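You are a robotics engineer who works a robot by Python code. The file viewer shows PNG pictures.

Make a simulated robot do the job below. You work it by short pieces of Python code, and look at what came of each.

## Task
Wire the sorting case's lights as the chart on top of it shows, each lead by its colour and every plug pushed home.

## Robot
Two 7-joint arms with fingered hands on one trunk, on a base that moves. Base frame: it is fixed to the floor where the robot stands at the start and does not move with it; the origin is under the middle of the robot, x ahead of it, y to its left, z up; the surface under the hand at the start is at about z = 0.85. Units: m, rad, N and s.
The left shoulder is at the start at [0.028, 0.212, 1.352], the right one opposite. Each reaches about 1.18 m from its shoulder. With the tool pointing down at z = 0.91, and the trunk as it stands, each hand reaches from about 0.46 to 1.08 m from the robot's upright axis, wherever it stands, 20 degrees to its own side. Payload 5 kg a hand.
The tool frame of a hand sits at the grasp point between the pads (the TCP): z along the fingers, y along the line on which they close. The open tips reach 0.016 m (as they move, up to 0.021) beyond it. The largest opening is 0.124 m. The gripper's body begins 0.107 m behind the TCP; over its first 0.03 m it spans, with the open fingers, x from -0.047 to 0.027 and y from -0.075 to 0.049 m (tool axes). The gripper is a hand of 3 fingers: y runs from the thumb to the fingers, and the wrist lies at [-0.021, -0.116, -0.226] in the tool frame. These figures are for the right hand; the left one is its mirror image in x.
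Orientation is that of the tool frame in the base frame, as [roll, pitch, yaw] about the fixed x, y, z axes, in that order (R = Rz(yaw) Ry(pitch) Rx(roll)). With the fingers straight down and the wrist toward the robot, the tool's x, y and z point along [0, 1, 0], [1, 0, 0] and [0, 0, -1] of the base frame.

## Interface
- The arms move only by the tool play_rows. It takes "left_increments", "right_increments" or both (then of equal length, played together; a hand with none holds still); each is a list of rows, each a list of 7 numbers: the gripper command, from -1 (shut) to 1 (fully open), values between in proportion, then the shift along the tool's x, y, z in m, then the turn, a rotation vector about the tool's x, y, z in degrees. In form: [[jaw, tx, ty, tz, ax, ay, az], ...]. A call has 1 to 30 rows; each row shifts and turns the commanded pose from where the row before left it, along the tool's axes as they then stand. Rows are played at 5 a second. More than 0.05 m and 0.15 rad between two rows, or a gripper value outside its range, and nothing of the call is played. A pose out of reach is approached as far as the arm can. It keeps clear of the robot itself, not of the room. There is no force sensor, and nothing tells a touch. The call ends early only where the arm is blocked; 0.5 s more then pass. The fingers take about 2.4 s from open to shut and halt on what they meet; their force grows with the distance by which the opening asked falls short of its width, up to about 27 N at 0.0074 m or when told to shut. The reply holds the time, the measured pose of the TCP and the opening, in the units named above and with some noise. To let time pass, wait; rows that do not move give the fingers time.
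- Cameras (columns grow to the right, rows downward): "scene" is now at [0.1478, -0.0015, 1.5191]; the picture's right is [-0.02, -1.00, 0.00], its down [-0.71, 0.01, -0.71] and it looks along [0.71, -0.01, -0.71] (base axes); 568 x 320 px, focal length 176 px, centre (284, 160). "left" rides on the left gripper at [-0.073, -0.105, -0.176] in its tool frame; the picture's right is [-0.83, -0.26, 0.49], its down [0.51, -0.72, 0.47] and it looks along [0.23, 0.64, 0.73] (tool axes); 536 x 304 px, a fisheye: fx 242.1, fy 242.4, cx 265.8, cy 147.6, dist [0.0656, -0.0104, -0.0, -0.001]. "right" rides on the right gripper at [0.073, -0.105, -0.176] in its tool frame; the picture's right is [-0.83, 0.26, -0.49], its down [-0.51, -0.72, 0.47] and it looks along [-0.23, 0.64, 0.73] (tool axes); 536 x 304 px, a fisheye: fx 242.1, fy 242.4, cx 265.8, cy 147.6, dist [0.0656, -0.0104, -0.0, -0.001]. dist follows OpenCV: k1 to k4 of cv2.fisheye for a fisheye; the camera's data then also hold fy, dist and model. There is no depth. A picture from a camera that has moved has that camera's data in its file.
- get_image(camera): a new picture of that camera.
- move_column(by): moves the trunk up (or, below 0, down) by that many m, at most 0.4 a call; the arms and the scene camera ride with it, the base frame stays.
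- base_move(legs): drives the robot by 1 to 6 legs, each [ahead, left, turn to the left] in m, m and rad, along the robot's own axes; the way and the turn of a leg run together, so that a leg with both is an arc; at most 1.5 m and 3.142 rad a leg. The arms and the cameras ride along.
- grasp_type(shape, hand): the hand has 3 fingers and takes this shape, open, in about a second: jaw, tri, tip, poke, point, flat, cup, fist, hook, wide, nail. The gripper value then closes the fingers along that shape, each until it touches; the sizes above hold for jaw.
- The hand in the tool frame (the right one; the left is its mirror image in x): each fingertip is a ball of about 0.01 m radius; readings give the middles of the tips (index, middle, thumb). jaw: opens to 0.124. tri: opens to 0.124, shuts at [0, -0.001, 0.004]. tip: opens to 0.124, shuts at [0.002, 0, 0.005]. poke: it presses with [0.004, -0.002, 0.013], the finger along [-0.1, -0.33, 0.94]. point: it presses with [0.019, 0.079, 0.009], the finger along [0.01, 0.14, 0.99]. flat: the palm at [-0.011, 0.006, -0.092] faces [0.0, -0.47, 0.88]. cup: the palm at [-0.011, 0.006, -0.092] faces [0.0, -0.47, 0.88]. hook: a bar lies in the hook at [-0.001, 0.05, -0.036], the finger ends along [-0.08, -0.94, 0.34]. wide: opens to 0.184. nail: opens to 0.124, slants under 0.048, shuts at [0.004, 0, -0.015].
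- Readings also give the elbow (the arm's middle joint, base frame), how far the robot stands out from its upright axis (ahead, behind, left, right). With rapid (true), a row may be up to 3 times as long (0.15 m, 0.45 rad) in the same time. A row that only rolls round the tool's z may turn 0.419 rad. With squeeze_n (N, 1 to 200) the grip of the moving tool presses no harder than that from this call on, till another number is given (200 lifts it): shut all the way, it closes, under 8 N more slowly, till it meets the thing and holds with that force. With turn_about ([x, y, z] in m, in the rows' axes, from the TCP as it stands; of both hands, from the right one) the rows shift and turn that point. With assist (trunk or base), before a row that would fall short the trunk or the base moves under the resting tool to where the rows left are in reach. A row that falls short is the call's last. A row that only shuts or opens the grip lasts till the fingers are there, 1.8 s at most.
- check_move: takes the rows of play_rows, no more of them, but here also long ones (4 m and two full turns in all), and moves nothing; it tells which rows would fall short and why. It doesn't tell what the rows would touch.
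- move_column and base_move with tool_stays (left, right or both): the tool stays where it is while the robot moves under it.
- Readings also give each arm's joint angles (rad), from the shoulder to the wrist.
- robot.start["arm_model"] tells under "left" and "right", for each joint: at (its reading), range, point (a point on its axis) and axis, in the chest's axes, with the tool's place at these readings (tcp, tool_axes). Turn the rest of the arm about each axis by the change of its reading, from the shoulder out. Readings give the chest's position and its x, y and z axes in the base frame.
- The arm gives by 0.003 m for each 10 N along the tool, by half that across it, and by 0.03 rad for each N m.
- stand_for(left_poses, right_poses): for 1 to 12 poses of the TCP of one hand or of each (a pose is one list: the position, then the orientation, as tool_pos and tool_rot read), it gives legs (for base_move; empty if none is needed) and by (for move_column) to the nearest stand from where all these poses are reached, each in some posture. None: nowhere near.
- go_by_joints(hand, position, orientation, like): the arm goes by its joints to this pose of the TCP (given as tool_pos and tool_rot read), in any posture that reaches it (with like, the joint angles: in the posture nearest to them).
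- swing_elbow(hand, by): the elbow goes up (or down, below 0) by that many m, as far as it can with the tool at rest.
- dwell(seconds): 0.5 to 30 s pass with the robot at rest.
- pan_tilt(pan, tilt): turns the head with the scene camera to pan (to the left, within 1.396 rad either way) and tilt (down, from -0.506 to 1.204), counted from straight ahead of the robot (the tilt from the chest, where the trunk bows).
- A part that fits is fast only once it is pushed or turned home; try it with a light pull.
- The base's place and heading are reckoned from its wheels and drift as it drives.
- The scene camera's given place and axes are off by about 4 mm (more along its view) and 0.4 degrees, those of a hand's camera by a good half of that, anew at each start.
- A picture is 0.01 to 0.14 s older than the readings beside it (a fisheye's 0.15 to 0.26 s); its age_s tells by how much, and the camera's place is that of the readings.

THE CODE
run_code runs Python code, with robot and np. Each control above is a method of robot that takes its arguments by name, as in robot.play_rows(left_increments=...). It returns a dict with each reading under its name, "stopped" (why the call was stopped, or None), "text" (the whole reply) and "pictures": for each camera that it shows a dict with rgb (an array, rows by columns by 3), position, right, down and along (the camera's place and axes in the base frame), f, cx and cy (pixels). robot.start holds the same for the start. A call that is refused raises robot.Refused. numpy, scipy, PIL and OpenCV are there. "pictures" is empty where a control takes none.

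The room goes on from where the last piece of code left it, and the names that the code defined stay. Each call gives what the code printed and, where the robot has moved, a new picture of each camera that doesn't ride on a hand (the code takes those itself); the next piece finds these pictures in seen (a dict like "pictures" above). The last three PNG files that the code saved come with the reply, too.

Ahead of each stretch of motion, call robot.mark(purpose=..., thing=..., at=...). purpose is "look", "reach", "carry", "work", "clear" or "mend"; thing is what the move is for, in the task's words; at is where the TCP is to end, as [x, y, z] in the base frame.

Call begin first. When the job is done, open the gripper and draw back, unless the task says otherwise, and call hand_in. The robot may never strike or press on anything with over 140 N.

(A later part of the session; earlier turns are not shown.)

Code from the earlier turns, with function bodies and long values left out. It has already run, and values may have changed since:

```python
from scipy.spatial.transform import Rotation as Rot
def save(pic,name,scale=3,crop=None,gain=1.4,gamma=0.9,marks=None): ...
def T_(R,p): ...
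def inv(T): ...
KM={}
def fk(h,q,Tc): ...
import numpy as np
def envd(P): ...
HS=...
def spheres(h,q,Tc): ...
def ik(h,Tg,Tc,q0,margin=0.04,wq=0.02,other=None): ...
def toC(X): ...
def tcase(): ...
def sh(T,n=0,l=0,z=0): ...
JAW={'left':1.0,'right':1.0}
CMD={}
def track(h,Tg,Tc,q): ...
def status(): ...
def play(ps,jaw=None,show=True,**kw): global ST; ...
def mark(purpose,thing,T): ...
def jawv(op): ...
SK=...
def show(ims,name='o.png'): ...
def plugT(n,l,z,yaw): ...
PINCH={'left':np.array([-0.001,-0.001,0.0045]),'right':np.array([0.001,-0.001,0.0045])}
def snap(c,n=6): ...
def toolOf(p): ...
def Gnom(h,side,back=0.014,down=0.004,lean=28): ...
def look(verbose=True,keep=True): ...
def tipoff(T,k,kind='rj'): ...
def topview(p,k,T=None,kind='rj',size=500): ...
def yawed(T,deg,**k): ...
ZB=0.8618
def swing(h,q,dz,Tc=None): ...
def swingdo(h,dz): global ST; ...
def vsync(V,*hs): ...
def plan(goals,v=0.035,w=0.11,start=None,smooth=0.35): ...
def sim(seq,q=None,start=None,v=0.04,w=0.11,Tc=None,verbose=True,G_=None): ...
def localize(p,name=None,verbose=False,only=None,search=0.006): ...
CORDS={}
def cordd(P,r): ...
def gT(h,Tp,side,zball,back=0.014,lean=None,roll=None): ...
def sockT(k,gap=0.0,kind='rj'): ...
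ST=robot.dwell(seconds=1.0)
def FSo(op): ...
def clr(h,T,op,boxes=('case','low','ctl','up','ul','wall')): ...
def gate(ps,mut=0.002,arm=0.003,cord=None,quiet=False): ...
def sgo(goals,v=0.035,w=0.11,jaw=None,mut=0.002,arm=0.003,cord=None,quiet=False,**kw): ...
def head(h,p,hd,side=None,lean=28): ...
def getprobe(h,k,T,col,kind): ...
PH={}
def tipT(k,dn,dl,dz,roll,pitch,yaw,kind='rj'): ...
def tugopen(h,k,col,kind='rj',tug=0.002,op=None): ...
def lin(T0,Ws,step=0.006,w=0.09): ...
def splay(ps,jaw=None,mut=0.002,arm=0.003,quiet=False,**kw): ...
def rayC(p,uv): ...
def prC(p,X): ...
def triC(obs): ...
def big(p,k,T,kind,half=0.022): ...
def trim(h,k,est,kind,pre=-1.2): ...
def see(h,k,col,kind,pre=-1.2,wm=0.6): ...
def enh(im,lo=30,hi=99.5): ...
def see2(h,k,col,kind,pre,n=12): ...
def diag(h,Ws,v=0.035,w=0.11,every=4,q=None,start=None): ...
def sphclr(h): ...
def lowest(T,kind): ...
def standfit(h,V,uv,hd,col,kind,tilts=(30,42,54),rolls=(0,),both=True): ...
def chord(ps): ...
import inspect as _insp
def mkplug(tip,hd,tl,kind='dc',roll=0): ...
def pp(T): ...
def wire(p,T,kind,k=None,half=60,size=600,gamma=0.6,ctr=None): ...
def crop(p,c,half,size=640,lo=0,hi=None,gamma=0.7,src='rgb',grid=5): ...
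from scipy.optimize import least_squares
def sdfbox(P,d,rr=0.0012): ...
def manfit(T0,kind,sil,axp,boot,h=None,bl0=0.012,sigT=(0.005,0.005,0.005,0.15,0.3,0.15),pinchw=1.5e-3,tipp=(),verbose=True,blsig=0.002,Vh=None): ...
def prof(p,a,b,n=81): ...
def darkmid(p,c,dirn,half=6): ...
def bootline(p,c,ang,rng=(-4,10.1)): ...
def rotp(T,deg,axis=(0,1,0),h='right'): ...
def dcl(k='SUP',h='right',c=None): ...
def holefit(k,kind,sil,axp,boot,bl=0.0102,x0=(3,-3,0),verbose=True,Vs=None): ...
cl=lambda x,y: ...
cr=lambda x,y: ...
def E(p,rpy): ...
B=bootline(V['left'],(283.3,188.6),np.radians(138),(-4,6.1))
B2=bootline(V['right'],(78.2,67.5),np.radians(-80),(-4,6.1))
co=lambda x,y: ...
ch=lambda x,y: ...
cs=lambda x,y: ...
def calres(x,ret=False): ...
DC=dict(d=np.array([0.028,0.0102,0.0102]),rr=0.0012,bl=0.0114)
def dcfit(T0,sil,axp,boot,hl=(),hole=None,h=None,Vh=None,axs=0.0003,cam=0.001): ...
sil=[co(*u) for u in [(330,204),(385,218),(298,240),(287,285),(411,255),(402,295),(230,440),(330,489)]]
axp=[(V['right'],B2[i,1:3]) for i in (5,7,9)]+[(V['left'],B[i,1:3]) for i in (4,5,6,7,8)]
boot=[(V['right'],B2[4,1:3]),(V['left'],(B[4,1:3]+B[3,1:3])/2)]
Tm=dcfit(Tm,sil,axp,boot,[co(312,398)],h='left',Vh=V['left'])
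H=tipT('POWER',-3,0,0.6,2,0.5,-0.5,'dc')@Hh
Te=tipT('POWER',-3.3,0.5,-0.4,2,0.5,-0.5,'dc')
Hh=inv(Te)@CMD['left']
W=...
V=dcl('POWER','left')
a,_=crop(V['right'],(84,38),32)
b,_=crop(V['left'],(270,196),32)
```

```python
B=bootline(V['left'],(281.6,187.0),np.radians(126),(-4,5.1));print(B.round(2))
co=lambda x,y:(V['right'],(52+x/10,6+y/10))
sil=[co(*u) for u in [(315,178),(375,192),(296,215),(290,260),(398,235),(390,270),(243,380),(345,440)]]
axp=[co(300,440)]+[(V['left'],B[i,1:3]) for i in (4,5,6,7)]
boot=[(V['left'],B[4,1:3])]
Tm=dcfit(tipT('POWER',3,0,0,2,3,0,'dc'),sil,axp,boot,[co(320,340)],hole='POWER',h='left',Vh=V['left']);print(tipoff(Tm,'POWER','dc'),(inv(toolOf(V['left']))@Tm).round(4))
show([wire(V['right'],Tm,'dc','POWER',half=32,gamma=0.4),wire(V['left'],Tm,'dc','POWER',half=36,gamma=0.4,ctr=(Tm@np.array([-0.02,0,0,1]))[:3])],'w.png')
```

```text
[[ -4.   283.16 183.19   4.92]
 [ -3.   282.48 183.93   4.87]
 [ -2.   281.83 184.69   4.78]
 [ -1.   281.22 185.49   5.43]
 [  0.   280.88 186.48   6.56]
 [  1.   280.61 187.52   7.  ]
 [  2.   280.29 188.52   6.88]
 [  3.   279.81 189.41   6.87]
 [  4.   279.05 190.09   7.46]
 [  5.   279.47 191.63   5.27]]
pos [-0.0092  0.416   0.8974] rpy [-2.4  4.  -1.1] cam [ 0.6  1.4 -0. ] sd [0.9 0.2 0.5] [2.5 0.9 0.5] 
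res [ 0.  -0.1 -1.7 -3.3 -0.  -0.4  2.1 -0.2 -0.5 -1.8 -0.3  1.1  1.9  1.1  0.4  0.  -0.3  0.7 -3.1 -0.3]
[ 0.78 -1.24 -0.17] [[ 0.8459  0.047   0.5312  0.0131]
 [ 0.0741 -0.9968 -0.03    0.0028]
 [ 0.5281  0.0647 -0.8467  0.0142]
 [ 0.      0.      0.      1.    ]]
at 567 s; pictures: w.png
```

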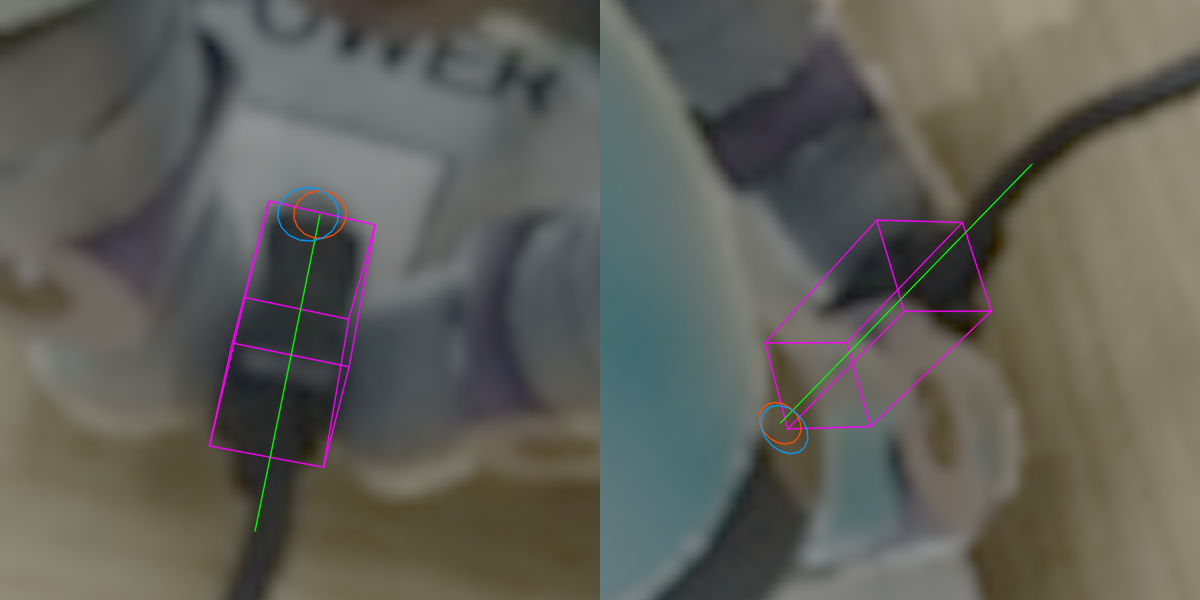

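```python
W=[sh(CMD['left'],l=0.001,z=-0.0026),sh(CMD['left'],n=0.003,l=0.0015,z=-0.0028)]
mark('work','the black lead',W[-1])
r=play({'left':lin(CMD['left'],W,step=0.0016,w=0.03)},show=False)
status();V=dcl('POWER','left')
a,_=crop(V['right'],(84,38),32);b,_=crop(V['left'],(270,196),32);show([a,b],'w.png')
```

```text
t 568.0
 left at [-0.0247  0.4185  0.9005] off [-1.2 -1.2  0.8] mm [-0.  -0.2  0.2] deg open 0.0085 clr 0.070/0.031 q [ 1.32  1.07 -1.41  1.5   1.87 -0.61 -1.44] tips [[-2.4, 13.2, 4.3], [-0.3, -14.1, 3.8]]
 right at [-0.1822  0.269   0.9029] off [ 0.9 -1.2 -0.3] mm [-0.1 -0.  -0.1] deg open 0.0243 clr 0.171/0.069 q [ 1.41 -0.07 -1.69  1.46  0.5  -2.    1.98] tips [[1.8, 20.8, 4.3], [0.1, -23.1, 3.3]]
lag [-1.7 -1.7  1.2]
at 568 s; pictures: scene, o.png, w.png
```

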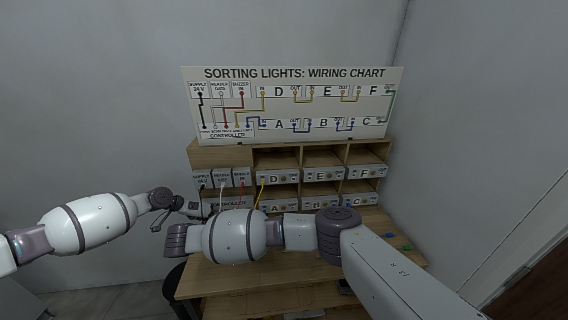

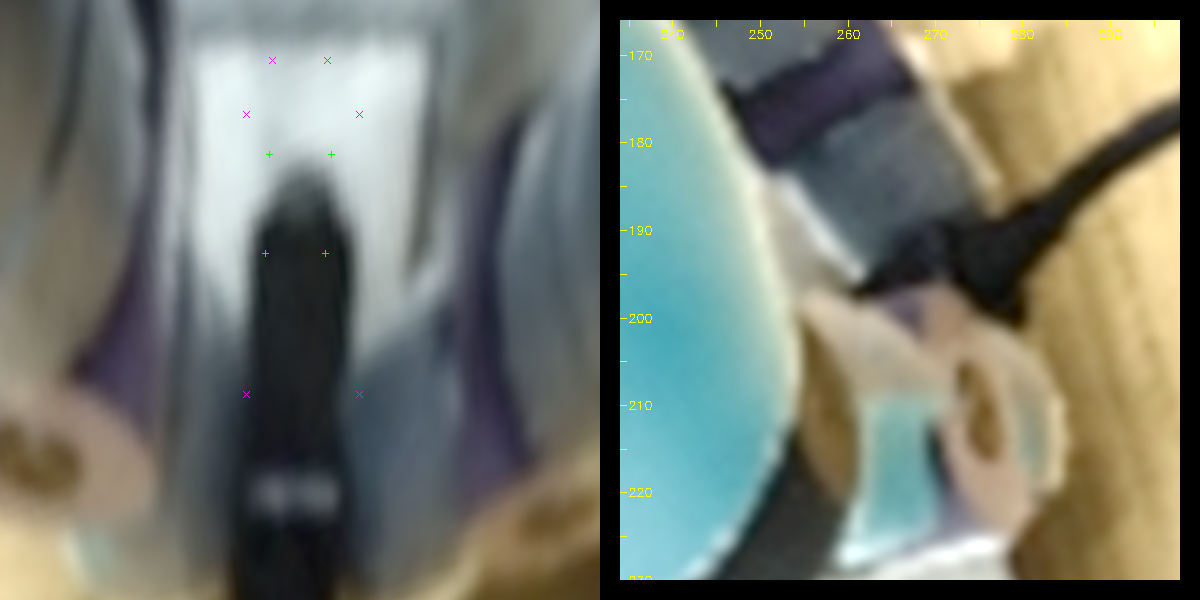

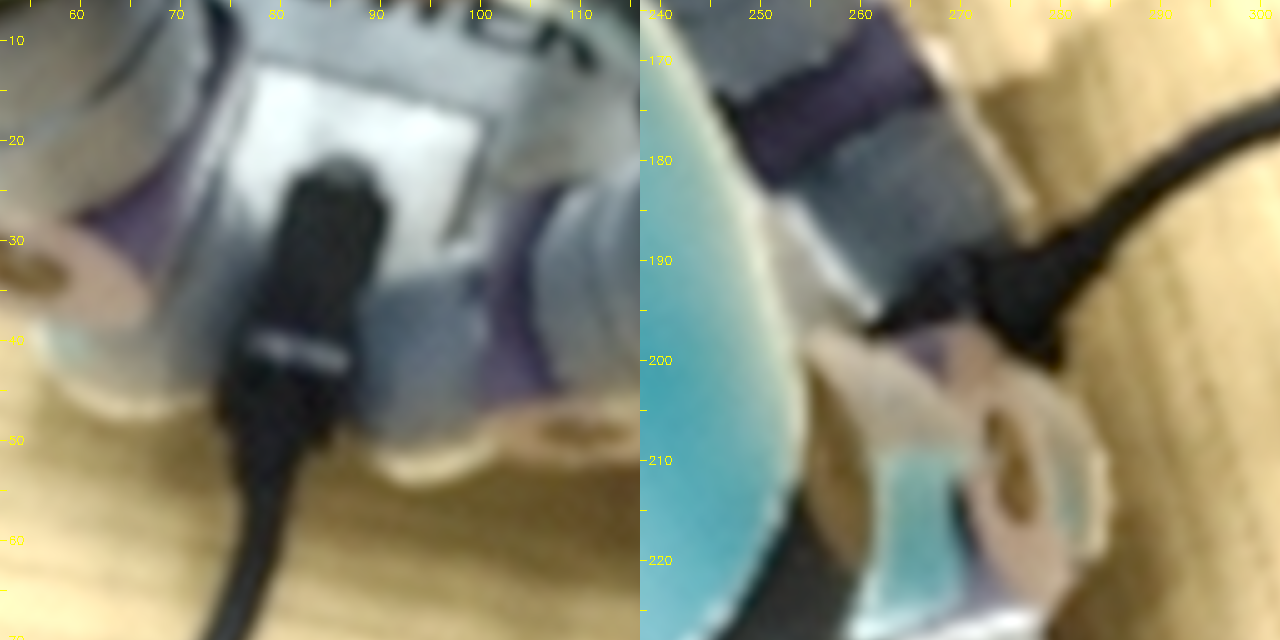

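```python
W=[sh(CMD['left'],n=0.004,l=0.0012,z=0.0),sh(CMD['left'],n=0.009,l=0.0015,z=0.0)]
mark('work','the black lead',W[-1])
r=play({'left':lin(CMD['left'],W,step=0.0018,w=0.03)},show=False)
status();V=dcl('POWER','left')
```

```text
t 569.6
 left at [-0.0181  0.4179  0.9011] off [-3.5 -3.3  1.4] mm [-0.1 -0.3  0.2] deg open 0.0092 clr 0.064/0.024 q [ 1.32  1.06 -1.4   1.48  1.88 -0.62 -1.46] tips [[-2.7, 12.1, 3.5], [-0.7, -13.4, 4.0]]
 right at [-0.1833  0.2706  0.9038] off [-0.2  0.3  0.6] mm [-0.1  0.1 -0. ] deg open 0.0243 clr 0.172/0.070 q [ 1.41 -0.07 -1.69  1.46  0.5  -2.    1.98] tips [[1.8, 20.8, 4.3], [0.1, -23.1, 3.3]]
lag [-5.4 -4.2  1.3]
at 570 s; pictures: scene, o.png
```

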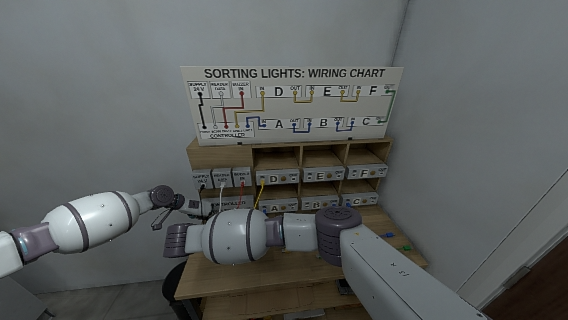

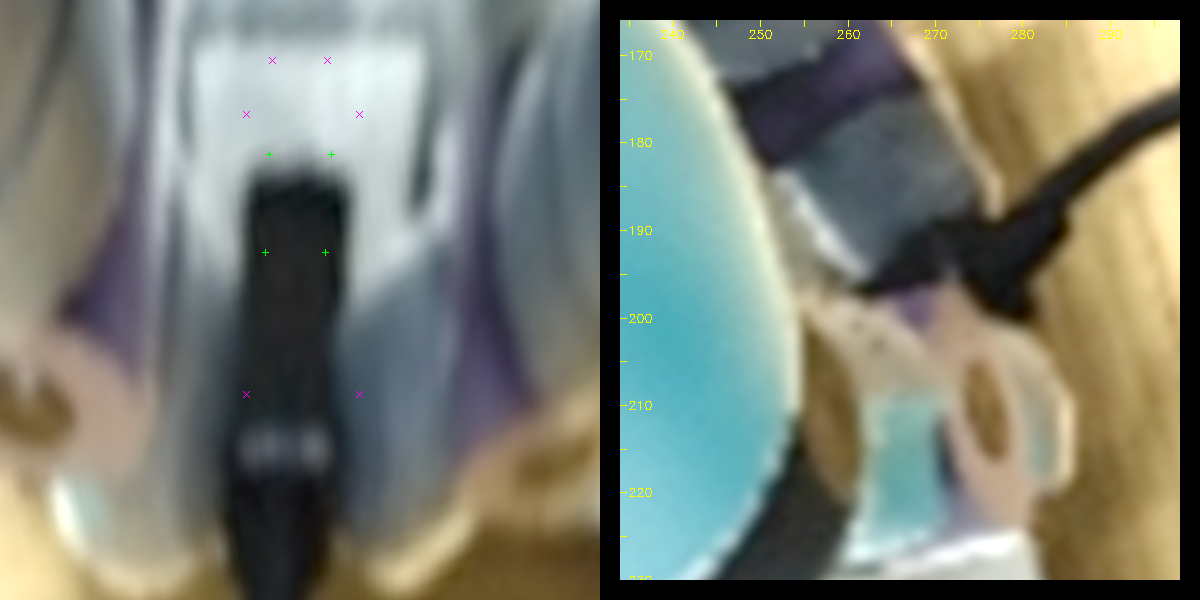

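```python
W=[sh(CMD['left'],n=0.004,l=-0.0008,z=-0.0002),sh(CMD['left'],n=0.0088,l=0.0007,z=-0.0008)]
mark('work','the black lead',W[-1])
r=play({'left':lin(CMD['left'],W,step=0.0018,w=0.03)},show=False)
status();V=dcl('POWER','left')
T1,im,V1=getprobe('left','POWER',tipT('POWER',9.6,0,0,0,0,0,'dc'),'black','dc');show([im],'w.png')
```

```text
t 571.0
 left at [-0.0135  0.4182  0.9027] off [-7.7 -3.7  3.8] mm [-0.2 -0.4  0.1] deg open 0.0107 clr 0.060/0.018 q [ 1.32  1.04 -1.39  1.45  1.89 -0.64 -1.47] tips [[-5.0, 13.8, 3.9], [-3.0, -12.3, 3.3]]
 right at [-0.1828  0.2697  0.9047] off [ 0.3 -0.6  1.5] mm [-0.1  0.1 -0. ] deg open 0.0243 clr 0.171/0.069 q [ 1.41 -0.07 -1.69  1.46  0.5  -2.    1.98] tips [[1.8, 20.8, 4.3], [0.1, -23.1, 3.3]]
lag [-8.3 -3.9  2.9]
face [-0.2  0.  -0.4] rpy [ 0.2  0.1 -0.9] lag [-8.3 -3.9  2.8] read [-7.7 -3.7  3.8] inhand [ 9.8  1.6 11. ]
at 571 s; pictures: scene, o.png, w.png
```

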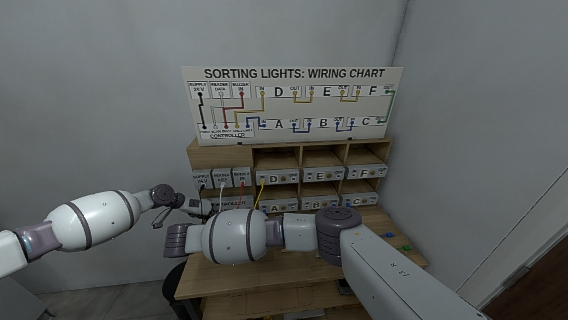

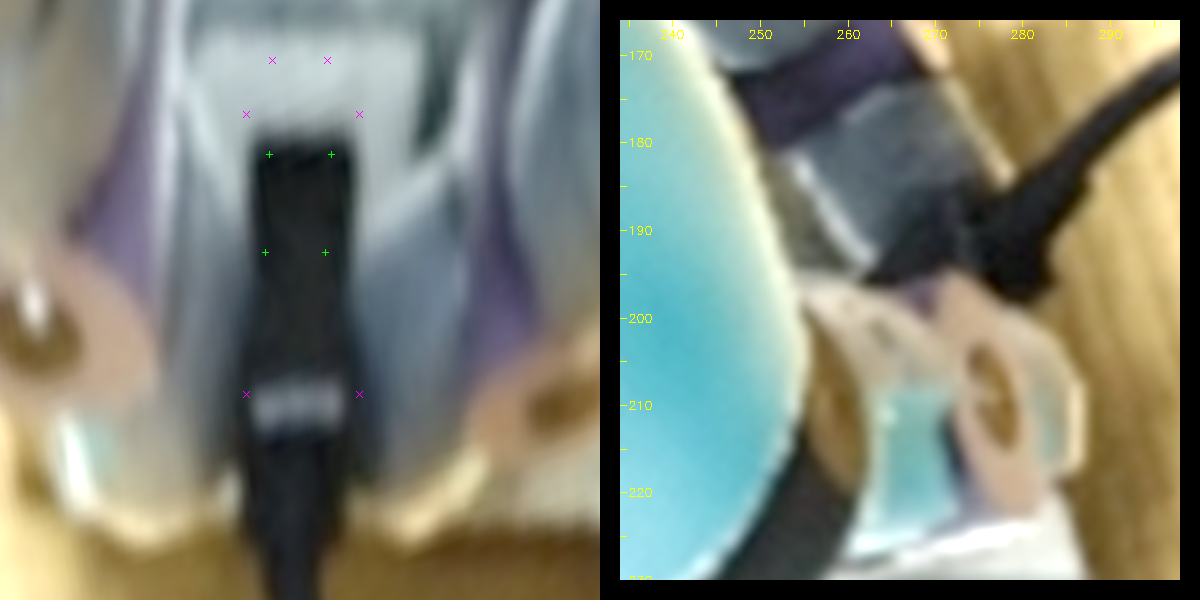

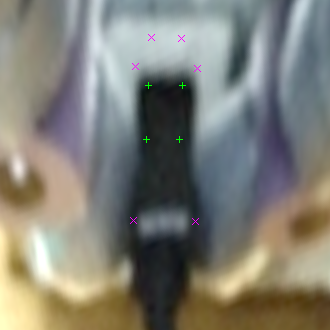

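```python
W=[sh(CMD['left'],n=0.0022,l=0.0007,z=-0.0012)]
r=play({'left':lin(CMD['left'],W,step=0.0015,w=0.03)},show=False)
status();V=dcl('POWER','left')
```

```text
t 571.6
 left at [-0.0114  0.4187  0.9008] off [-7.9 -3.9  3.1] mm [-0.1 -0.3  0.1] deg open 0.0108 clr 0.059/0.017 q [ 1.32  1.04 -1.39  1.44  1.9  -0.64 -1.48] tips [[-5.0, 13.8, 3.9], [-3.0, -12.3, 3.3]]
 right at [-0.1829  0.2697  0.9049] off [ 0.2 -0.5  1.7] mm [-0.1  0.1 -0. ] deg open 0.0243 clr 0.171/0.069 q [ 1.41 -0.07 -1.69  1.46  0.5  -2.    1.98] tips [[1.8, 20.8, 4.3], [0.1, -23.1, 3.3]]
lag [-8.8 -4.4  3.7]
at 572 s; pictures: scene, o.png
```

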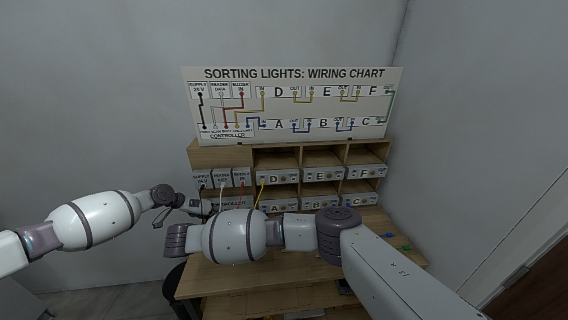

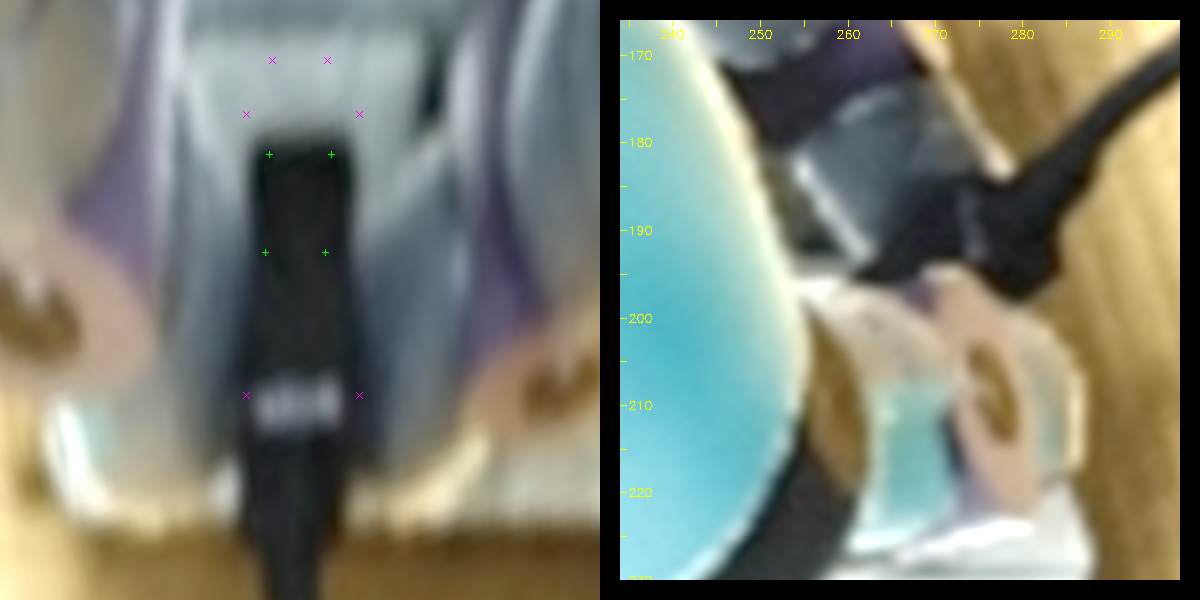

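```python
mark('work','the black lead',sh(CMD['left'],n=-0.011,l=-0.004,z=0.003))
r=play({'left':lin(CMD['left'],[sh(CMD['left'],n=-0.0088,l=-0.004,z=0.003)],step=0.004)},show=False)
ok=tugopen('left','POWER','black','dc',tug=0.0025);print(ok);status()
save(PH['V']['right'],'r.png',2)
```

```text
face [ 0.2 -0.6 -0.8] rpy [-0.1 -0.  -0.2] lag [ 0.8 -0.9  0.6] read [ 1.2 -0.6  0.1] inhand [10.1  2.  11.3]
face [-0.2 -0.8 -0.6] rpy [-1.   0.5 -0.4] lag [ 0.8 -1.   0.5] read [ 1.4 -0.7 -0. ] inhand [ 9.9  2.1 10.8]
True
t 574.4
 left at [-0.0134  0.4178  0.9007] off [ 1.4 -0.7 -0. ] mm [0.1 0.1 0. ] deg open 0.0237 clr 0.060/0.019 q [ 1.34  1.05 -1.42  1.47  1.89 -0.61 -1.46] tips [[-1.0, 21.3, 4.8], [0.3, -23.2, 4.0]]
 right at [-0.1822  0.2702  0.9031] off [ 0.9 -0.  -0.1] mm [ 0.  -0.  -0.1] deg open 0.0243 clr 0.171/0.069 q [ 1.41 -0.07 -1.68  1.47  0.5  -2.    1.98] tips [[1.8, 20.8, 4.3], [0.1, -23.1, 3.3]]
at 574 s; pictures: scene, o.png, r.png
```

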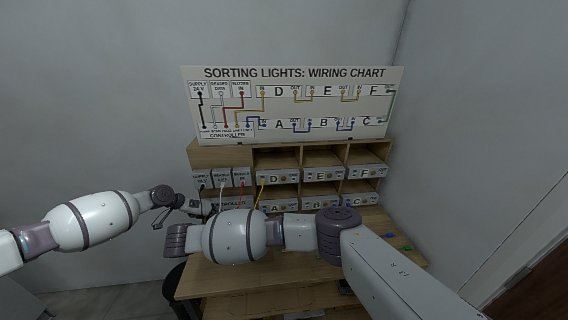

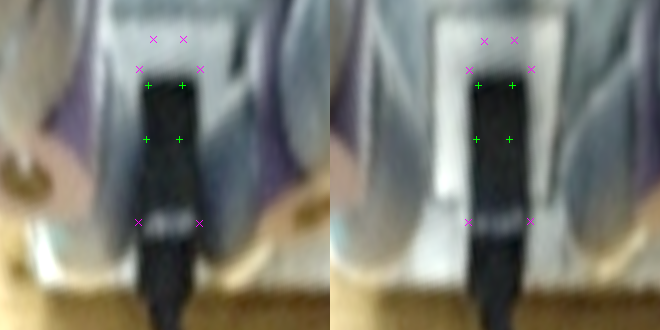

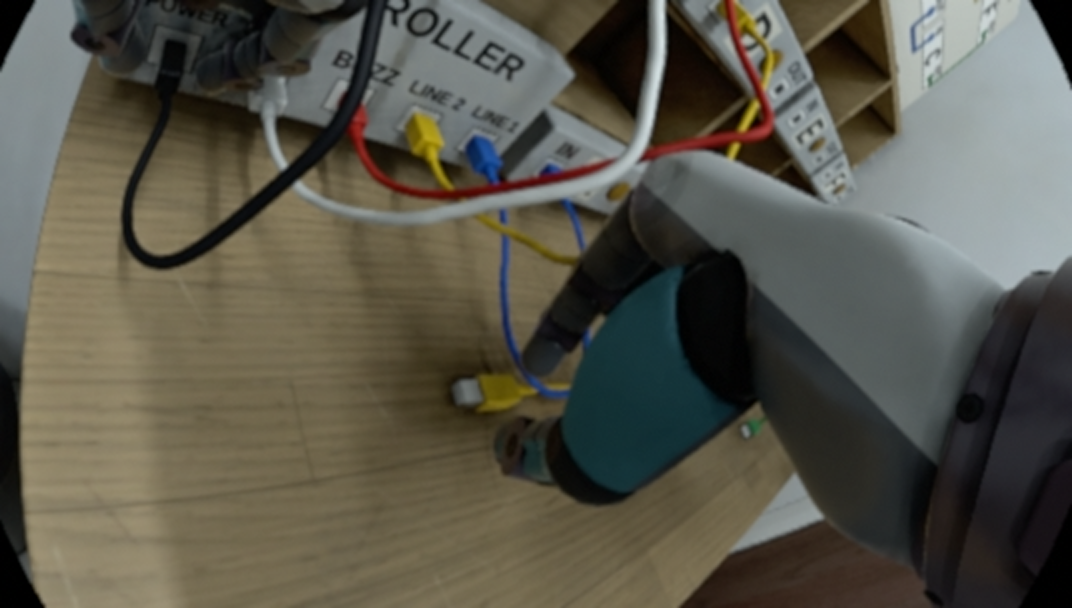

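```python
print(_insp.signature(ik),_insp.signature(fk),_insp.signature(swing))
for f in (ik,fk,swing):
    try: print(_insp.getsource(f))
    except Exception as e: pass
Tc=tcase();print(Tc.round(3))
def iks(h,T,n=60,seed=0,Tc=None):
    Tc=tcase() if Tc is None else Tc
    rng=np.random.default_rng(seed);out=[];lo,hi=KM[h]['lo'],KM[h]['hi']
    for i in range(n):
        q=lo+(hi-lo)*(0.1+0.8*rng.random(7))
        for _ in range(6):
            q,e=track(h,T,Tc,q)
            if e<3e-4:break
        if e<5e-4:
            _,P,r_=spheres(h,q,Tc);d=envd(P)-r_;out.append((q,min((q-lo).min(),(hi-q).min()),d[:10].min(),d[10:].min(),P[2]))
    return out
def showik(h,T,n=60,top=8,Tc=None):
    o=iks(h,T,n,Tc=Tc);print(h,pp(T),len(o))
    o.sort(key=lambda x:-min(x[1]*0.2,x[2]))
    for q,l,a,b,el in o[:top]:print('   ',q.round(2),'lim %.2f arm %.3f hand %.3f'%(l,a,b),el.round(2))
    return o
import time;t0=time.time()
Tg=gT('right',plugT(-0.25,-0.47,0.858,-90),-1,ZB,0.0155,28);o=showik('right',Tg)
print(time.time()-t0)
```

```text
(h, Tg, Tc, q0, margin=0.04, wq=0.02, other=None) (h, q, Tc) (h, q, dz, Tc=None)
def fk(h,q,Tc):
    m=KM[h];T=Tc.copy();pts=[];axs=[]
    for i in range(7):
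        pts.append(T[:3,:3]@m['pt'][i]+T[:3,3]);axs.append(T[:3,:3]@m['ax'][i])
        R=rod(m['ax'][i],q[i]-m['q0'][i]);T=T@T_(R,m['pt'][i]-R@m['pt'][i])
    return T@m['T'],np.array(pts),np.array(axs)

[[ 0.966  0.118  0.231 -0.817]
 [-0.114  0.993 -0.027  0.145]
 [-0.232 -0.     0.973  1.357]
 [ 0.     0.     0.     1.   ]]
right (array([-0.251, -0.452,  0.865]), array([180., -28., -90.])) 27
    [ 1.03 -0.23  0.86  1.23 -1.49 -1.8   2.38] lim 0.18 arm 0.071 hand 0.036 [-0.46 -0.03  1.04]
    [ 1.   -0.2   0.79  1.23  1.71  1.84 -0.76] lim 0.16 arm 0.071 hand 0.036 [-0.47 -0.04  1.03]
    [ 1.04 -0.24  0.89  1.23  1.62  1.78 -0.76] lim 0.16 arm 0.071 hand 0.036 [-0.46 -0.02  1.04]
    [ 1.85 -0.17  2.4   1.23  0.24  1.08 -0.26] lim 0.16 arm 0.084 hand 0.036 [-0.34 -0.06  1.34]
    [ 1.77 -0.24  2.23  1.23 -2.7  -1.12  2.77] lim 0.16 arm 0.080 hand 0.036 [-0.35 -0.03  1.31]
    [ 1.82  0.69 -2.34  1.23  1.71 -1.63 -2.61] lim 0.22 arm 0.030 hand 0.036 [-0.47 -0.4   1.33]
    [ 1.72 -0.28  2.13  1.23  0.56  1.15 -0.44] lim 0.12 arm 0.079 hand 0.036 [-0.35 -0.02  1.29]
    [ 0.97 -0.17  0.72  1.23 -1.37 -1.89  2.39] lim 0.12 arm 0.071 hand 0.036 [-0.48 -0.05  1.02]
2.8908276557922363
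at 574 s; pictures: none, as the robot has not moved
```

```python
for lean in (28,34,40):
    Gm=Gnom('right',-1,back=0.0155,down=0.004,lean=lean)
    Tg=gT('right',plugT(-0.25,-0.47,0.858,-90),-1,ZB,0.0155,lean)
    print(lean,'pick',np.round(clr('right',Tg,0.03),4),[ (k,np.round(clr('right',sockT(k,-0.012,'rj')@inv(Gm),op),4)) for k in('Cout','Fout') for op in (0.014,0.028)])
print(HS.round(3));print(FSo(0.014).round(3))
print(sockT('Cout',0,'rj')[:3,3],sockT('Cout',-0.012,'rj')[:3,3])
Gm=Gnom('right',-1,back=0.0155,down=0.004,lean=36)
for k in('Cout','Fout'):
    o=iks('right',sockT(k,0,'rj')@inv(Gm),150);print(k,pp(sockT(k,0,'rj')@inv(Gm)))
    o=[x for x in o if x[0][5]<0 and x[2]>0];o.sort(key=lambda x:x[0][2])
    for q,l,a,b,el in o[::max(1,len(o)//10)]:print('   ',q.round(2),'lim %.2f arm %.3f hand %.3f'%(l,a,b),el.round(2))
Tg=gT('right',plugT(-0.25,-0.47,0.858,-90),-1,ZB,0.0155,36);o=iks('right',Tg,200);o=[x for x in o if x[0][5]<0 and x[0][6]>0];o.sort(key=lambda x:x[0][2]);print('pick')
for q,l,a,b,el in o[::max(1,len(o)//10)]:print('   ',q.round(2),'lim %.2f arm %.3f hand %.3f'%(l,a,b),el.round(2))
```

```text
28 pick [ 0.0356  0.     -0.001 ] [('Cout', array([ 0.0037, 14.    ,  0.0382])), ('Cout', array([ 0.0009, 14.    ,  0.0382])), ('Fout', array([ 0.0037, 14.    ,  0.2183])), ('Fout', array([ 0.0009, 14.    ,  0.2183]))]
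34 pick [ 0.0355  0.     -0.0011] [('Cout', array([ 0.0037, 14.    ,  0.0381])), ('Cout', array([ 0.0009, 14.    ,  0.0381])), ('Fout', array([ 0.0037, 14.    ,  0.2182])), ('Fout', array([ 0.0009, 14.    ,  0.2182]))]
40 pick [ 0.0354  0.     -0.0011] [('Cout', array([ 0.0037, 14.    ,  0.038 ])), ('Cout', array([ 0.0009, 14.    ,  0.038 ])), ('Fout', array([ 0.0037, 14.    ,  0.2182])), ('Fout', array([ 0.0009, 14.    ,  0.2182]))]
[[ 0.073 -0.105 -0.176  0.026]
 [-0.012 -0.06  -0.15   0.036]
 [-0.01  -0.035 -0.12   0.032]
 [-0.007  0.012 -0.1    0.03 ]
 [ 0.    -0.05  -0.08   0.022]
 [-0.004  0.035 -0.065  0.02 ]
 [ 0.    -0.04  -0.04   0.013]]
[[ 0.     0.017  0.005  0.01 ]
 [ 0.     0.023 -0.008  0.011]
 [ 0.     0.031 -0.025  0.012]
 [ 0.     0.037 -0.045  0.013]
 [ 0.    -0.018  0.004  0.01 ]
 [ 0.    -0.027 -0.008  0.012]
 [ 0.    -0.037 -0.025  0.015]
 [ 0.    -0.046 -0.05   0.018]
 [-0.014  0.02  -0.045  0.016]]
[-0.012      -0.43991085  0.89696465] [ 0.         -0.43991085  0.89696465]
Cout (array([-0.031, -0.441,  0.904]), array([180., -36.,   0.]))
    [ 1.96  0.73 -2.51  1.42  0.72 -0.91  3.  ] lim 0.00 arm 0.014 hand 0.004 [-0.49 -0.41  1.38]
    [ 1.95  0.73 -2.5   1.42  0.71 -0.92  3.  ] lim 0.00 arm 0.013 hand 0.004 [-0.49 -0.41  1.38]
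    [ 0.86  0.72 -0.62  1.42  0.09 -1.28  2.1 ] lim 0.72 arm 0.031 hand 0.004 [-0.62 -0.39  1.07]
    [ 0.79  0.63 -0.44  1.42 -0.   -1.29  1.98] lim 0.72 arm 0.063 hand 0.004 [-0.62 -0.36  1.03]
    [ 0.75  0.54 -0.31  1.42 -0.08 -1.29  1.88] lim 0.72 arm 0.077 hand 0.004 [-0.62 -0.33  1.01]
    [ 0.71  0.33 -0.02  1.42 -0.26 -1.25  1.64] lim 0.74 arm 0.087 hand 0.004 [-0.6  -0.25  0.97]
    [ 0.71  0.27  0.06  1.42 -0.32 -1.23  1.57] lim 0.67 arm 0.084 hand 0.004 [-0.6  -0.22  0.96]
    [ 0.78 -0.01  0.41  1.42 -0.53 -1.1   1.27] lim 0.39 arm 0.079 hand 0.004 [-0.55 -0.11  0.96]
    [ 0.89 -0.19  0.68  1.42 -0.67 -0.97  1.05] lim 0.21 arm 0.092 hand 0.004 [-0.51 -0.04  0.99]
    [ 0.96 -0.26  0.82  1.42 -0.73 -0.9   0.95] lim 0.14 arm 0.100 hand 0.004 [-0.49 -0.01  1.02]
    [ 1.07 -0.34  1.02  1.42 -0.8  -0.8   0.81] lim 0.06 arm 0.100 hand 0.004 [-0.46  0.02  1.06]
Fout (array([-0.031, -0.441,  1.084]), array([180., -36.,   0.]))
    [ 1.02  0.78 -0.56  1.58  0.22 -1.53  1.96] lim 0.47 arm 0.004 hand 0.004 [-0.59 -0.42  1.12]
    [ 0.92  0.62 -0.31  1.58  0.04 -1.56  1.77] lim 0.45 arm 0.057 hand 0.004 [-0.58 -0.37  1.07]
    [ 0.89  0.55 -0.21  1.58 -0.03 -1.56  1.68] lim 0.45 arm 0.074 hand 0.004 [-0.57 -0.34  1.05]
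    [ 0.88  0.23  0.14  1.58 -0.34 -1.49  1.34] lim 0.51 arm 0.098 hand 0.004 [-0.53 -0.21  1.  ]
    [-0.76  2.47  0.38  1.58  0.99 -0.88  2.89] lim 0.10 arm 0.031 hand 0.004 [-0.52 -0.39  1.53]
    [-0.81  2.4   0.49  1.58  0.95 -0.95  2.83] lim 0.17 arm 0.009 hand 0.004 [-0.53 -0.42  1.51]
    [ 1.02 -0.14  0.56  1.58 -0.66 -1.29  0.97] lim 0.26 arm 0.100 hand 0.004 [-0.46 -0.06  1.04]
    [ 1.07 -0.21  0.66  1.58 -0.73 -1.23  0.9 ] lim 0.19 arm 0.100 hand 0.004 [-0.45 -0.03  1.05]
    [ 1.18 -0.33  0.86  1.58 -0.84 -1.11  0.76] lim 0.07 arm 0.100 hand 0.004 [-0.42  0.01  1.1 ]
    [ 2.24 -0.23  2.45  1.58 -0.62 -0.12 -0.73] lim 0.11 arm 0.100 hand 0.004 [-0.38 -0.03  1.52]
pick
    [ 0.84 -0.05  0.42  1.23 -1.17 -2.01  2.55] lim 0.00 arm 0.064 hand 0.032 [-0.52 -0.1   0.98]
    [ 0.84 -0.05  0.42  1.23 -1.17 -2.01  2.55] lim 0.00 arm 0.064 hand 0.032 [-0.52 -0.1   0.98]
    [ 0.84 -0.05  0.42  1.23 -1.17 -2.01  2.55] lim 0.00 arm 0.064 hand 0.032 [-0.52 -0.1   0.98]
    [ 0.84 -0.05  0.42  1.23 -1.17 -2.01  2.55] lim 0.00 arm 0.064 hand 0.032 [-0.52 -0.1   0.98]
    [ 0.85 -0.07  0.46  1.23 -1.2  -1.99  2.54] lim 0.02 arm 0.066 hand 0.032 [-0.52 -0.09  0.98]
    [ 0.86 -0.08  0.49  1.23 -1.24 -1.96  2.53] lim 0.04 arm 0.067 hand 0.032 [-0.52 -0.08  0.98]
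    [ 0.87 -0.1   0.51  1.23 -1.26 -1.95  2.53] lim 0.06 arm 0.068 hand 0.032 [-0.51 -0.08  0.99]
    [ 0.89 -0.12  0.56  1.23 -1.31 -1.92  2.51] lim 0.09 arm 0.071 hand 0.032 [-0.51 -0.06  0.99]
    [ 0.98 -0.24  0.8   1.23 -1.53 -1.76  2.49] lim 0.16 arm 0.081 hand 0.032 [-0.48 -0.02  1.02]
    [ 1.39 -0.4   1.57  1.23 -2.15 -1.32  2.61] lim 0.00 arm 0.084 hand 0.032 [-0.39  0.03  1.17]
    [ 1.58 -0.37  1.92  1.23 -2.46 -1.18  2.75] lim 0.04 arm 0.087 hand 0.032 [-0.37  0.02  1.24]
at 574 s; pictures: none, as the robot has not moved
```

```python
V={h:localize(snap(h,8)) for h in ('left','right')}
CORDS['k']=np.array([[-0.005,0.417,0.897],[-0.04,0.417,0.897],[-0.08,0.416,0.893],[-0.12,0.41,0.90],[-0.148,0.40,0.93],[-0.152,0.39,0.97],[-0.14,0.385,1.01],[-0.115,0.39,1.05],[-0.08,0.40,1.072],[-0.04,0.405,1.077],[-0.005,0.405,1.077]])
print({k:np.array(v).shape for k,v in CORDS.items()})
from scipy.interpolate import splprep,splev
t_,u_=splprep(CORDS['k'].T,s=0,k=2);CORDS['k']=np.array(splev(np.linspace(0,1,60),t_)).T
def jpath(h,q0,q1,n=24,oth=None,verbose=True):
    Tc=tcase();out=[]
    for i in range(n+1):
        q=q0+(q1-q0)*i/n;T,P,r_=spheres(h,q,Tc);d=envd(P)-r_;out.append((T[:3,3],d[:10].min(),d[10:].min(),cordd(P,r_),P[2]))
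        if verbose and i%3==0:print(i,T[:3,3].round(2),'arm %.3f hand %.3f cord %.3f'%out[-1][1:4],P[2].round(2))
    return out
Tg=gT('right',plugT(-0.25,-0.47,0.858,-90),-1,ZB,0.0155,36)
Hov=sh(Tg,z=0.07,l=0.02)
qh,e=track('right',Hov,tcase(),np.array([0.98,-0.2,0.75,1.3,-1.5,-1.8,2.45]));print(qh.round(2),e)
Ra=[sh(CMD['right'],n=-0.03,z=0.03),E((-0.26,0.20,1.0),(170,14,72)),E((-0.28,0.05,1.05),(175,5,72))]
q0=diag('right',Ra,every=4)
o=jpath('right',q0,qh)
```

```text
{'y1': (20, 3), 'b2': (30, 3), 'r': (22, 3), 'b1': (25, 3), 'w': (27, 3), 'k': (11, 3)}
[ 0.99 -0.26  0.71  1.36 -1.55 -1.86  2.38] 1.0024513073994138e-05
0 [-0.18  0.27  0.9 ] [ 1.41 -0.07 -1.69  1.47  0.5  -2.01  1.99] j6 0.00 arm 0.171 elb [-0.38 -0.05  1.17]
4 [-0.23  0.25  0.96] [ 1.59  0.   -1.79  1.72  0.7  -2.01  2.05] j6 0.00 arm 0.224 elb [-0.36 -0.09  1.24]
8 [-0.27  0.16  1.01] [ 1.71  0.26 -1.79  2.07  0.71 -1.91  1.89] j6 0.10 arm 0.215 elb [-0.37 -0.21  1.3 ]
12 [-0.28  0.06  1.05] [ 1.75  0.57 -1.74  2.27  0.73 -1.78  1.85] j6 0.23 arm 0.083 elb [-0.43 -0.34  1.32]
13 [-0.28  0.05  1.05] [ 1.75  0.58 -1.73  2.28  0.73 -1.77  1.84] j4 0.23 arm 0.076 elb [-0.44 -0.35  1.32]
0 [-0.28  0.05  1.05] arm 0.076 hand 0.221 cord 0.196 [-0.44 -0.35  1.32]
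3 [-0.17  0.13  1.19] arm 0.119 hand 0.182 cord 0.192 [-0.41 -0.31  1.29]
6 [-0.09  0.14  1.35] arm 0.162 hand 0.131 cord 0.285 [-0.4  -0.26  1.25]
9 [-0.04  0.06  1.47] arm 0.205 hand 0.102 cord 0.335 [-0.39 -0.22  1.22]
12 [-0.01 -0.08  1.51] arm 0.187 hand 0.073 cord 0.309 [-0.39 -0.18  1.18]
15 [-0.01 -0.24  1.45] arm 0.148 hand 0.057 cord 0.294 [-0.4  -0.14  1.14]
18 [-0.05 -0.37  1.31] arm 0.098 hand 0.074 cord 0.292 [-0.42 -0.09  1.1 ]
21 [-0.13 -0.43  1.12] arm 0.077 hand 0.080 cord 0.255 [-0.44 -0.05  1.06]
24 [-0.25 -0.43  0.93] arm 0.067 hand 0.079 cord 0.137 [-0.47 -0.01  1.03]
at 574 s; pictures: none, as the robot has not moved
```

```python
Ra=[sh(CMD['right'],n=-0.025,z=0.03),E((-0.255,0.21,0.99),(172,12,78)),E((-0.265,0.12,1.0),(178,0,85))]
L0=CMD['left']
La=[sh(L0,n=-0.006,z=0.028),sh(L0,n=-0.02,l=0.06,z=0.04),yawed(L0,5,n=-0.06,l=0.13,z=0.06),head('left',(-0.2,0.54,1.0),30,lean=20)]
Tg=gT('right',plugT(-0.25,-0.47,0.858,-90),-1,ZB,0.0155,36);Hov=sh(Tg,z=0.05,l=0.02)
Rb=[E((-0.25,-0.08,1.0),(180,-10,40)),E((-0.24,-0.28,0.98),(180,-24,-25)),E((-0.245,-0.39,0.945),(180,-33,-72)),Hov]
for dz in (-0.3,-0.4):
    o=sim([{'right':Ra,'left':La},{'swing':('right',dz)},{'right':Rb}],v=0.035)
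print(type(o),o if not isinstance(o,tuple) else [type(x) for x in o])
gate(plan({'right':Ra,'left':La},0.035,0.11))
```

```text
n 17 r arm 0.098 hand 0.069 lim 0.00 err 0.009 elb [-0.43 -0.33  1.29]| l arm 0.062 hand 0.020 lim 0.49 err 0.000 elb [-0.68  0.82  1.34]| mut 0.054 (0, 10, 10) 
 n 38 r arm 0.068 hand 0.079 lim 0.00 err 0.030 elb [-0.51 -0.06  0.99]| mut 0.300 (0, 13, 10) 
 n 17 r arm 0.098 hand 0.069 lim 0.00 err 0.009 elb [-0.43 -0.33  1.29]| l arm 0.062 hand 0.020 lim 0.49 err 0.000 elb [-0.68  0.82  1.34]| mut 0.054 (0, 10, 10) 
 n 38 r arm 0.068 hand 0.079 lim 0.00 err 0.001 elb [-0.51 -0.06  0.99]| mut 0.300 (0, 13, 10) 
<class 'tuple'> [<class 'dict'>, <class 'dict'>]
rows 18 {'right': [0.098, 0.069, 0.0, 0.009], 'left': [0.062, 0.02, 0.488, 0.0]} mut 0.054 cord {'right': 0.016, 'left': 0.001} GATE
at 574 s; pictures: none, as the robot has not moved
```

```python
def chk(goals,v=0.035,w=0.11,n=28):
    ps=plan(goals,v,w);kw={}
    for h,P in ps.items():
        idx=np.unique(np.linspace(0,len(P)-1,min(n,len(P)-1)+1).round().astype(int));rows=[]
        for a,b in zip(idx[:-1],idx[1:]):
            D=inv(P[a])@P[b];rows.append([float(JAW[h]),*map(float,D[:3,3]),*map(float,Rot.from_matrix(D[:3,:3]).as_rotvec(degrees=True))])
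        kw[h+'_increments']=rows
    r=robot.check_move(**kw);print(r['text'][:900]);return r
print(JAW)
r=chk({'right':Ra})
r=chk({'right':Ra+Rb})
```

```text
{'left': -0.6290322580645161, 'right': -0.6290322580645161}
every row is in reach
right fingertips at the last pose, as now bent (base frame): [[0.654, 0.132, 0.995], [0.627, 0.116, 1.055], [0.61, 0.128, 0.996]]
right hand would fall short: row 19, 20, 21, 22, 23, 24, 25, 26, 27, 28 (row 19: joint 6, 7 at its end (1 is at the shoulder); short by 0.014 m and 0.105 rad; another posture of the arm reaches the last pose; with assist the robot looks for a place from which the rows are in reach)
right fingertips at the last pose, as now bent (base frame): [[0.692, -0.423, 0.91], [0.712, -0.373, 0.951], [0.736, -0.415, 0.911]]
at 574 s; pictures: scene
```

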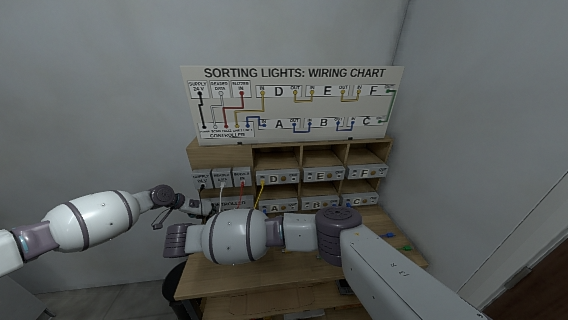

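```python
mark('clear','the black lead',La[-1])
ps=plan({'right':Ra,'left':La},0.033,0.11)
r=play(ps,show=False,squeeze_n=22);print(r if isinstance(r,str) else ST['stopped'])
status()
mark('reach','the green lead',Hov)
swingdo('right',-0.4);status()
r=chk({'right':Rb})
V=look()
save(V['left'],'l.png',2);save(V['right'],'r.png',2)
```

```text
None
t 578.3
 left at [-0.1996  0.5395  1.0011] off [ 0.4 -0.5  1.1] mm [-0.1  0.2 -0. ] deg open 0.0234 clr 0.277/0.188 q [ 1.31  1.56 -1.38  2.03  1.44 -0.58 -0.57] tips [[-1.0, 21.3, 4.8], [0.3, -23.2, 4.0]]
 right at [-0.2645  0.1201  0.9999] off [ 0.5  0.1 -0.1] mm [ 0.  -0.1 -0.3] deg open 0.0243 clr 0.098/0.173 q [ 1.7   0.52 -1.78  2.19  0.66 -1.5   1.74] tips [[1.8, 20.8, 4.3], [0.1, -23.1, 3.3]]
swing None [-0.647 -0.054  0.906]
t 582.0
 left at [-0.1997  0.5391  1.0015] off [ 0.3 -0.9  1.5] mm [-0.1  0.2 -0. ] deg open 0.0234 clr 0.276/0.186 q [ 1.31  1.56 -1.37  2.03  1.45 -0.58 -0.57] tips [[-1.0, 21.3, 4.8], [0.3, -23.2, 4.0]]
 right at [-0.2642  0.1198  0.9996] off [ 0.8 -0.2 -0.4] mm [ 0.1  0.  -0.3] deg open 0.0243 clr 0.195/0.172 q [ 0.53 -0.03 -0.56  2.19 -0.21 -1.86  0.42] tips [[1.8, 20.8, 4.3], [0.1, -23.1, 3.3]]
every row is in reach
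right fingertips at the last pose, as now bent (base frame): [[0.693, -0.423, 0.91], [0.712, -0.372, 0.951], [0.736, -0.415, 0.91]]
left ctl3 tDATA tBZin | dropped  [ 0.6  0.4  0.3 -0.2  0.3  0. ] e 0.7
right Dout Ein A D Do ctl3 | dropped  [-1.9  1.2  1.  -0.4 -0.7  0.3] e 0.6
at 582 s; pictures: scene, l.png, r.png
```

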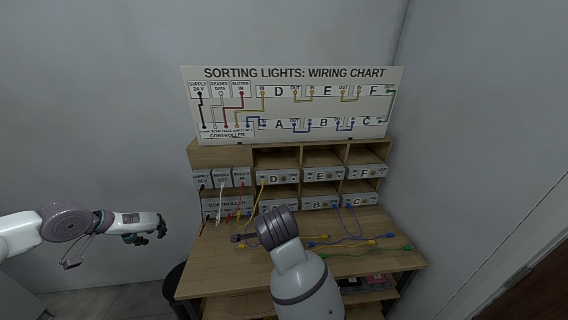

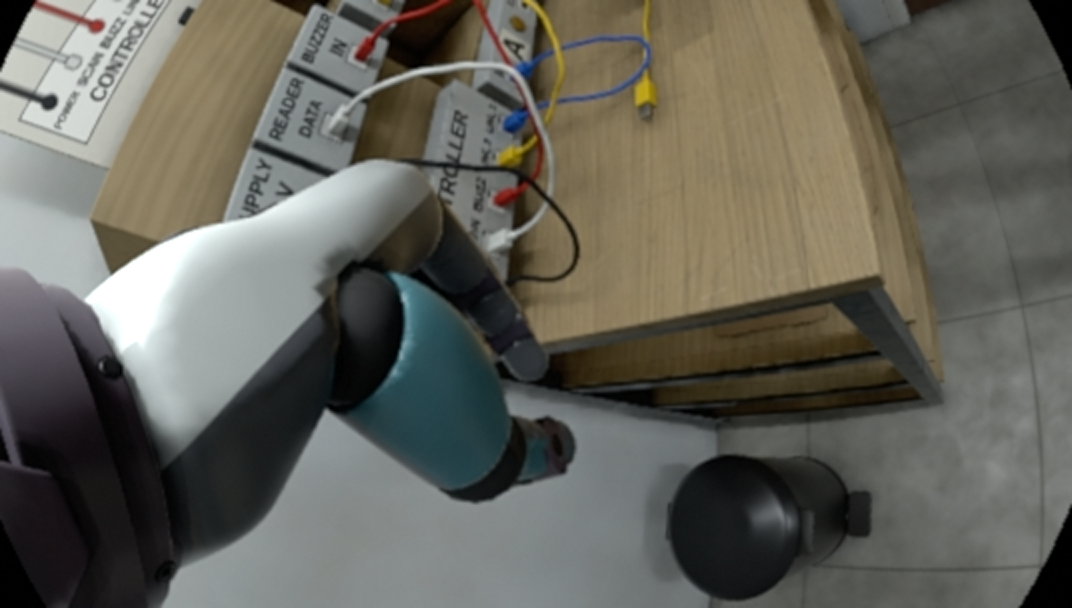

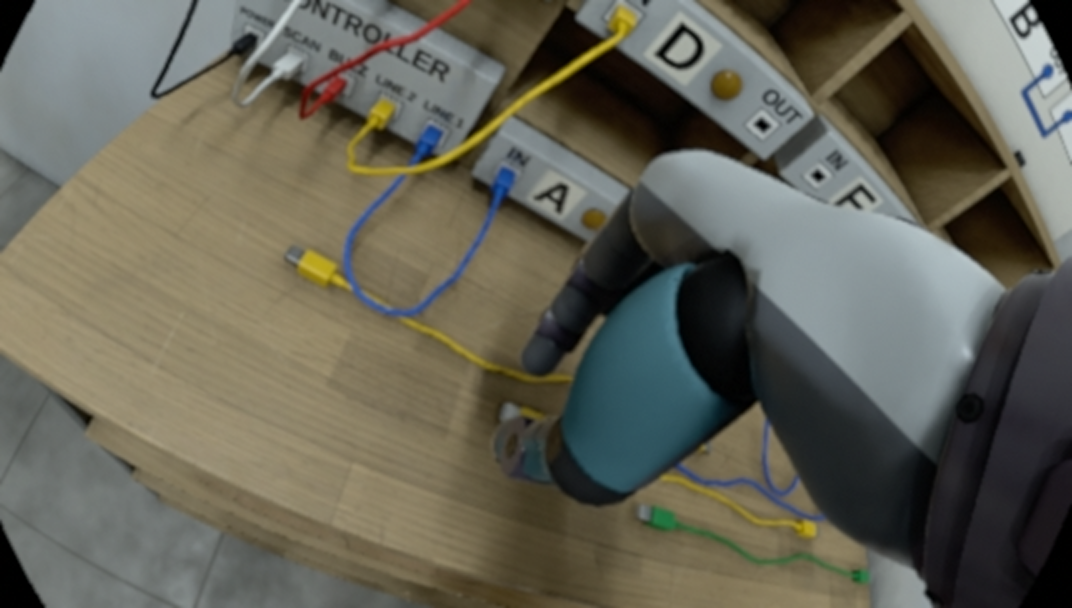

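```python
Lb=[head('left',(-0.25,0.45,1.02),50,lean=15),head('left',(-0.26,0.32,1.03),75,lean=10)]
mark('reach','the green lead',Rb[2])
r=sgo({'right':Rb[:3],'left':Lb},0.035,0.12,jaw={'right':jawv(0.032)})
status();print(toC(ST['right_elbow']).round(3),sphclr('right'))
V=look();vsync(V)
save(V['right'],'r.png',2);save(V['left'],'l.png',2)
```

```text
rows 32 {'right': [0.101, 0.114, 0.0, 0.0], 'left': [0.276, 0.188, 0.127, 0.0]} mut 0.246 cord {'right': 0.106, 'left': 0.082} OK
t 589.0
 left at [-0.2585  0.3189  1.0304] off [ 1.5 -1.1  0.4] mm [-0.1  0.3 -0.3] deg open 0.0234 clr 0.308/0.203 q [ 1.39  1.16 -1.37  2.38  0.67 -1.4   1.07] tips [[-1.0, 21.3, 4.8], [0.3, -23.2, 4.0]]
 right at [-0.2411 -0.3893  0.9441] off [ 3.9  0.7 -0.9] mm [ 0.2 -0.5 -0.4] deg open 0.0292 clr 0.100/0.112 q [ 0.76 -0.12  0.29  1.57 -1.2  -2.01  2.14] tips [[2.4, 24.5, 4.3], [0.0, -27.4, 4.0]]
[-0.55  -0.054  0.955] [358. 327. 173. 134. 100. 111. 168. 156. 106. 157.]
left A Ai tDATA tBZin | dropped  [ 0.8  0.4 -0.2 -0.1  0.3  0.2] e 0.7
right  | dropped  [0. 0. 0. 0. 0. 0.] e 0.0
sync left [ 0.6 -2.1 -0.2] [-0.14  0.32 -0.3 ]; sync right [ 2.6  0.7 -0.9] [ 0.24 -0.46 -0.35];
at 589 s; pictures: scene, r.png, l.png
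```

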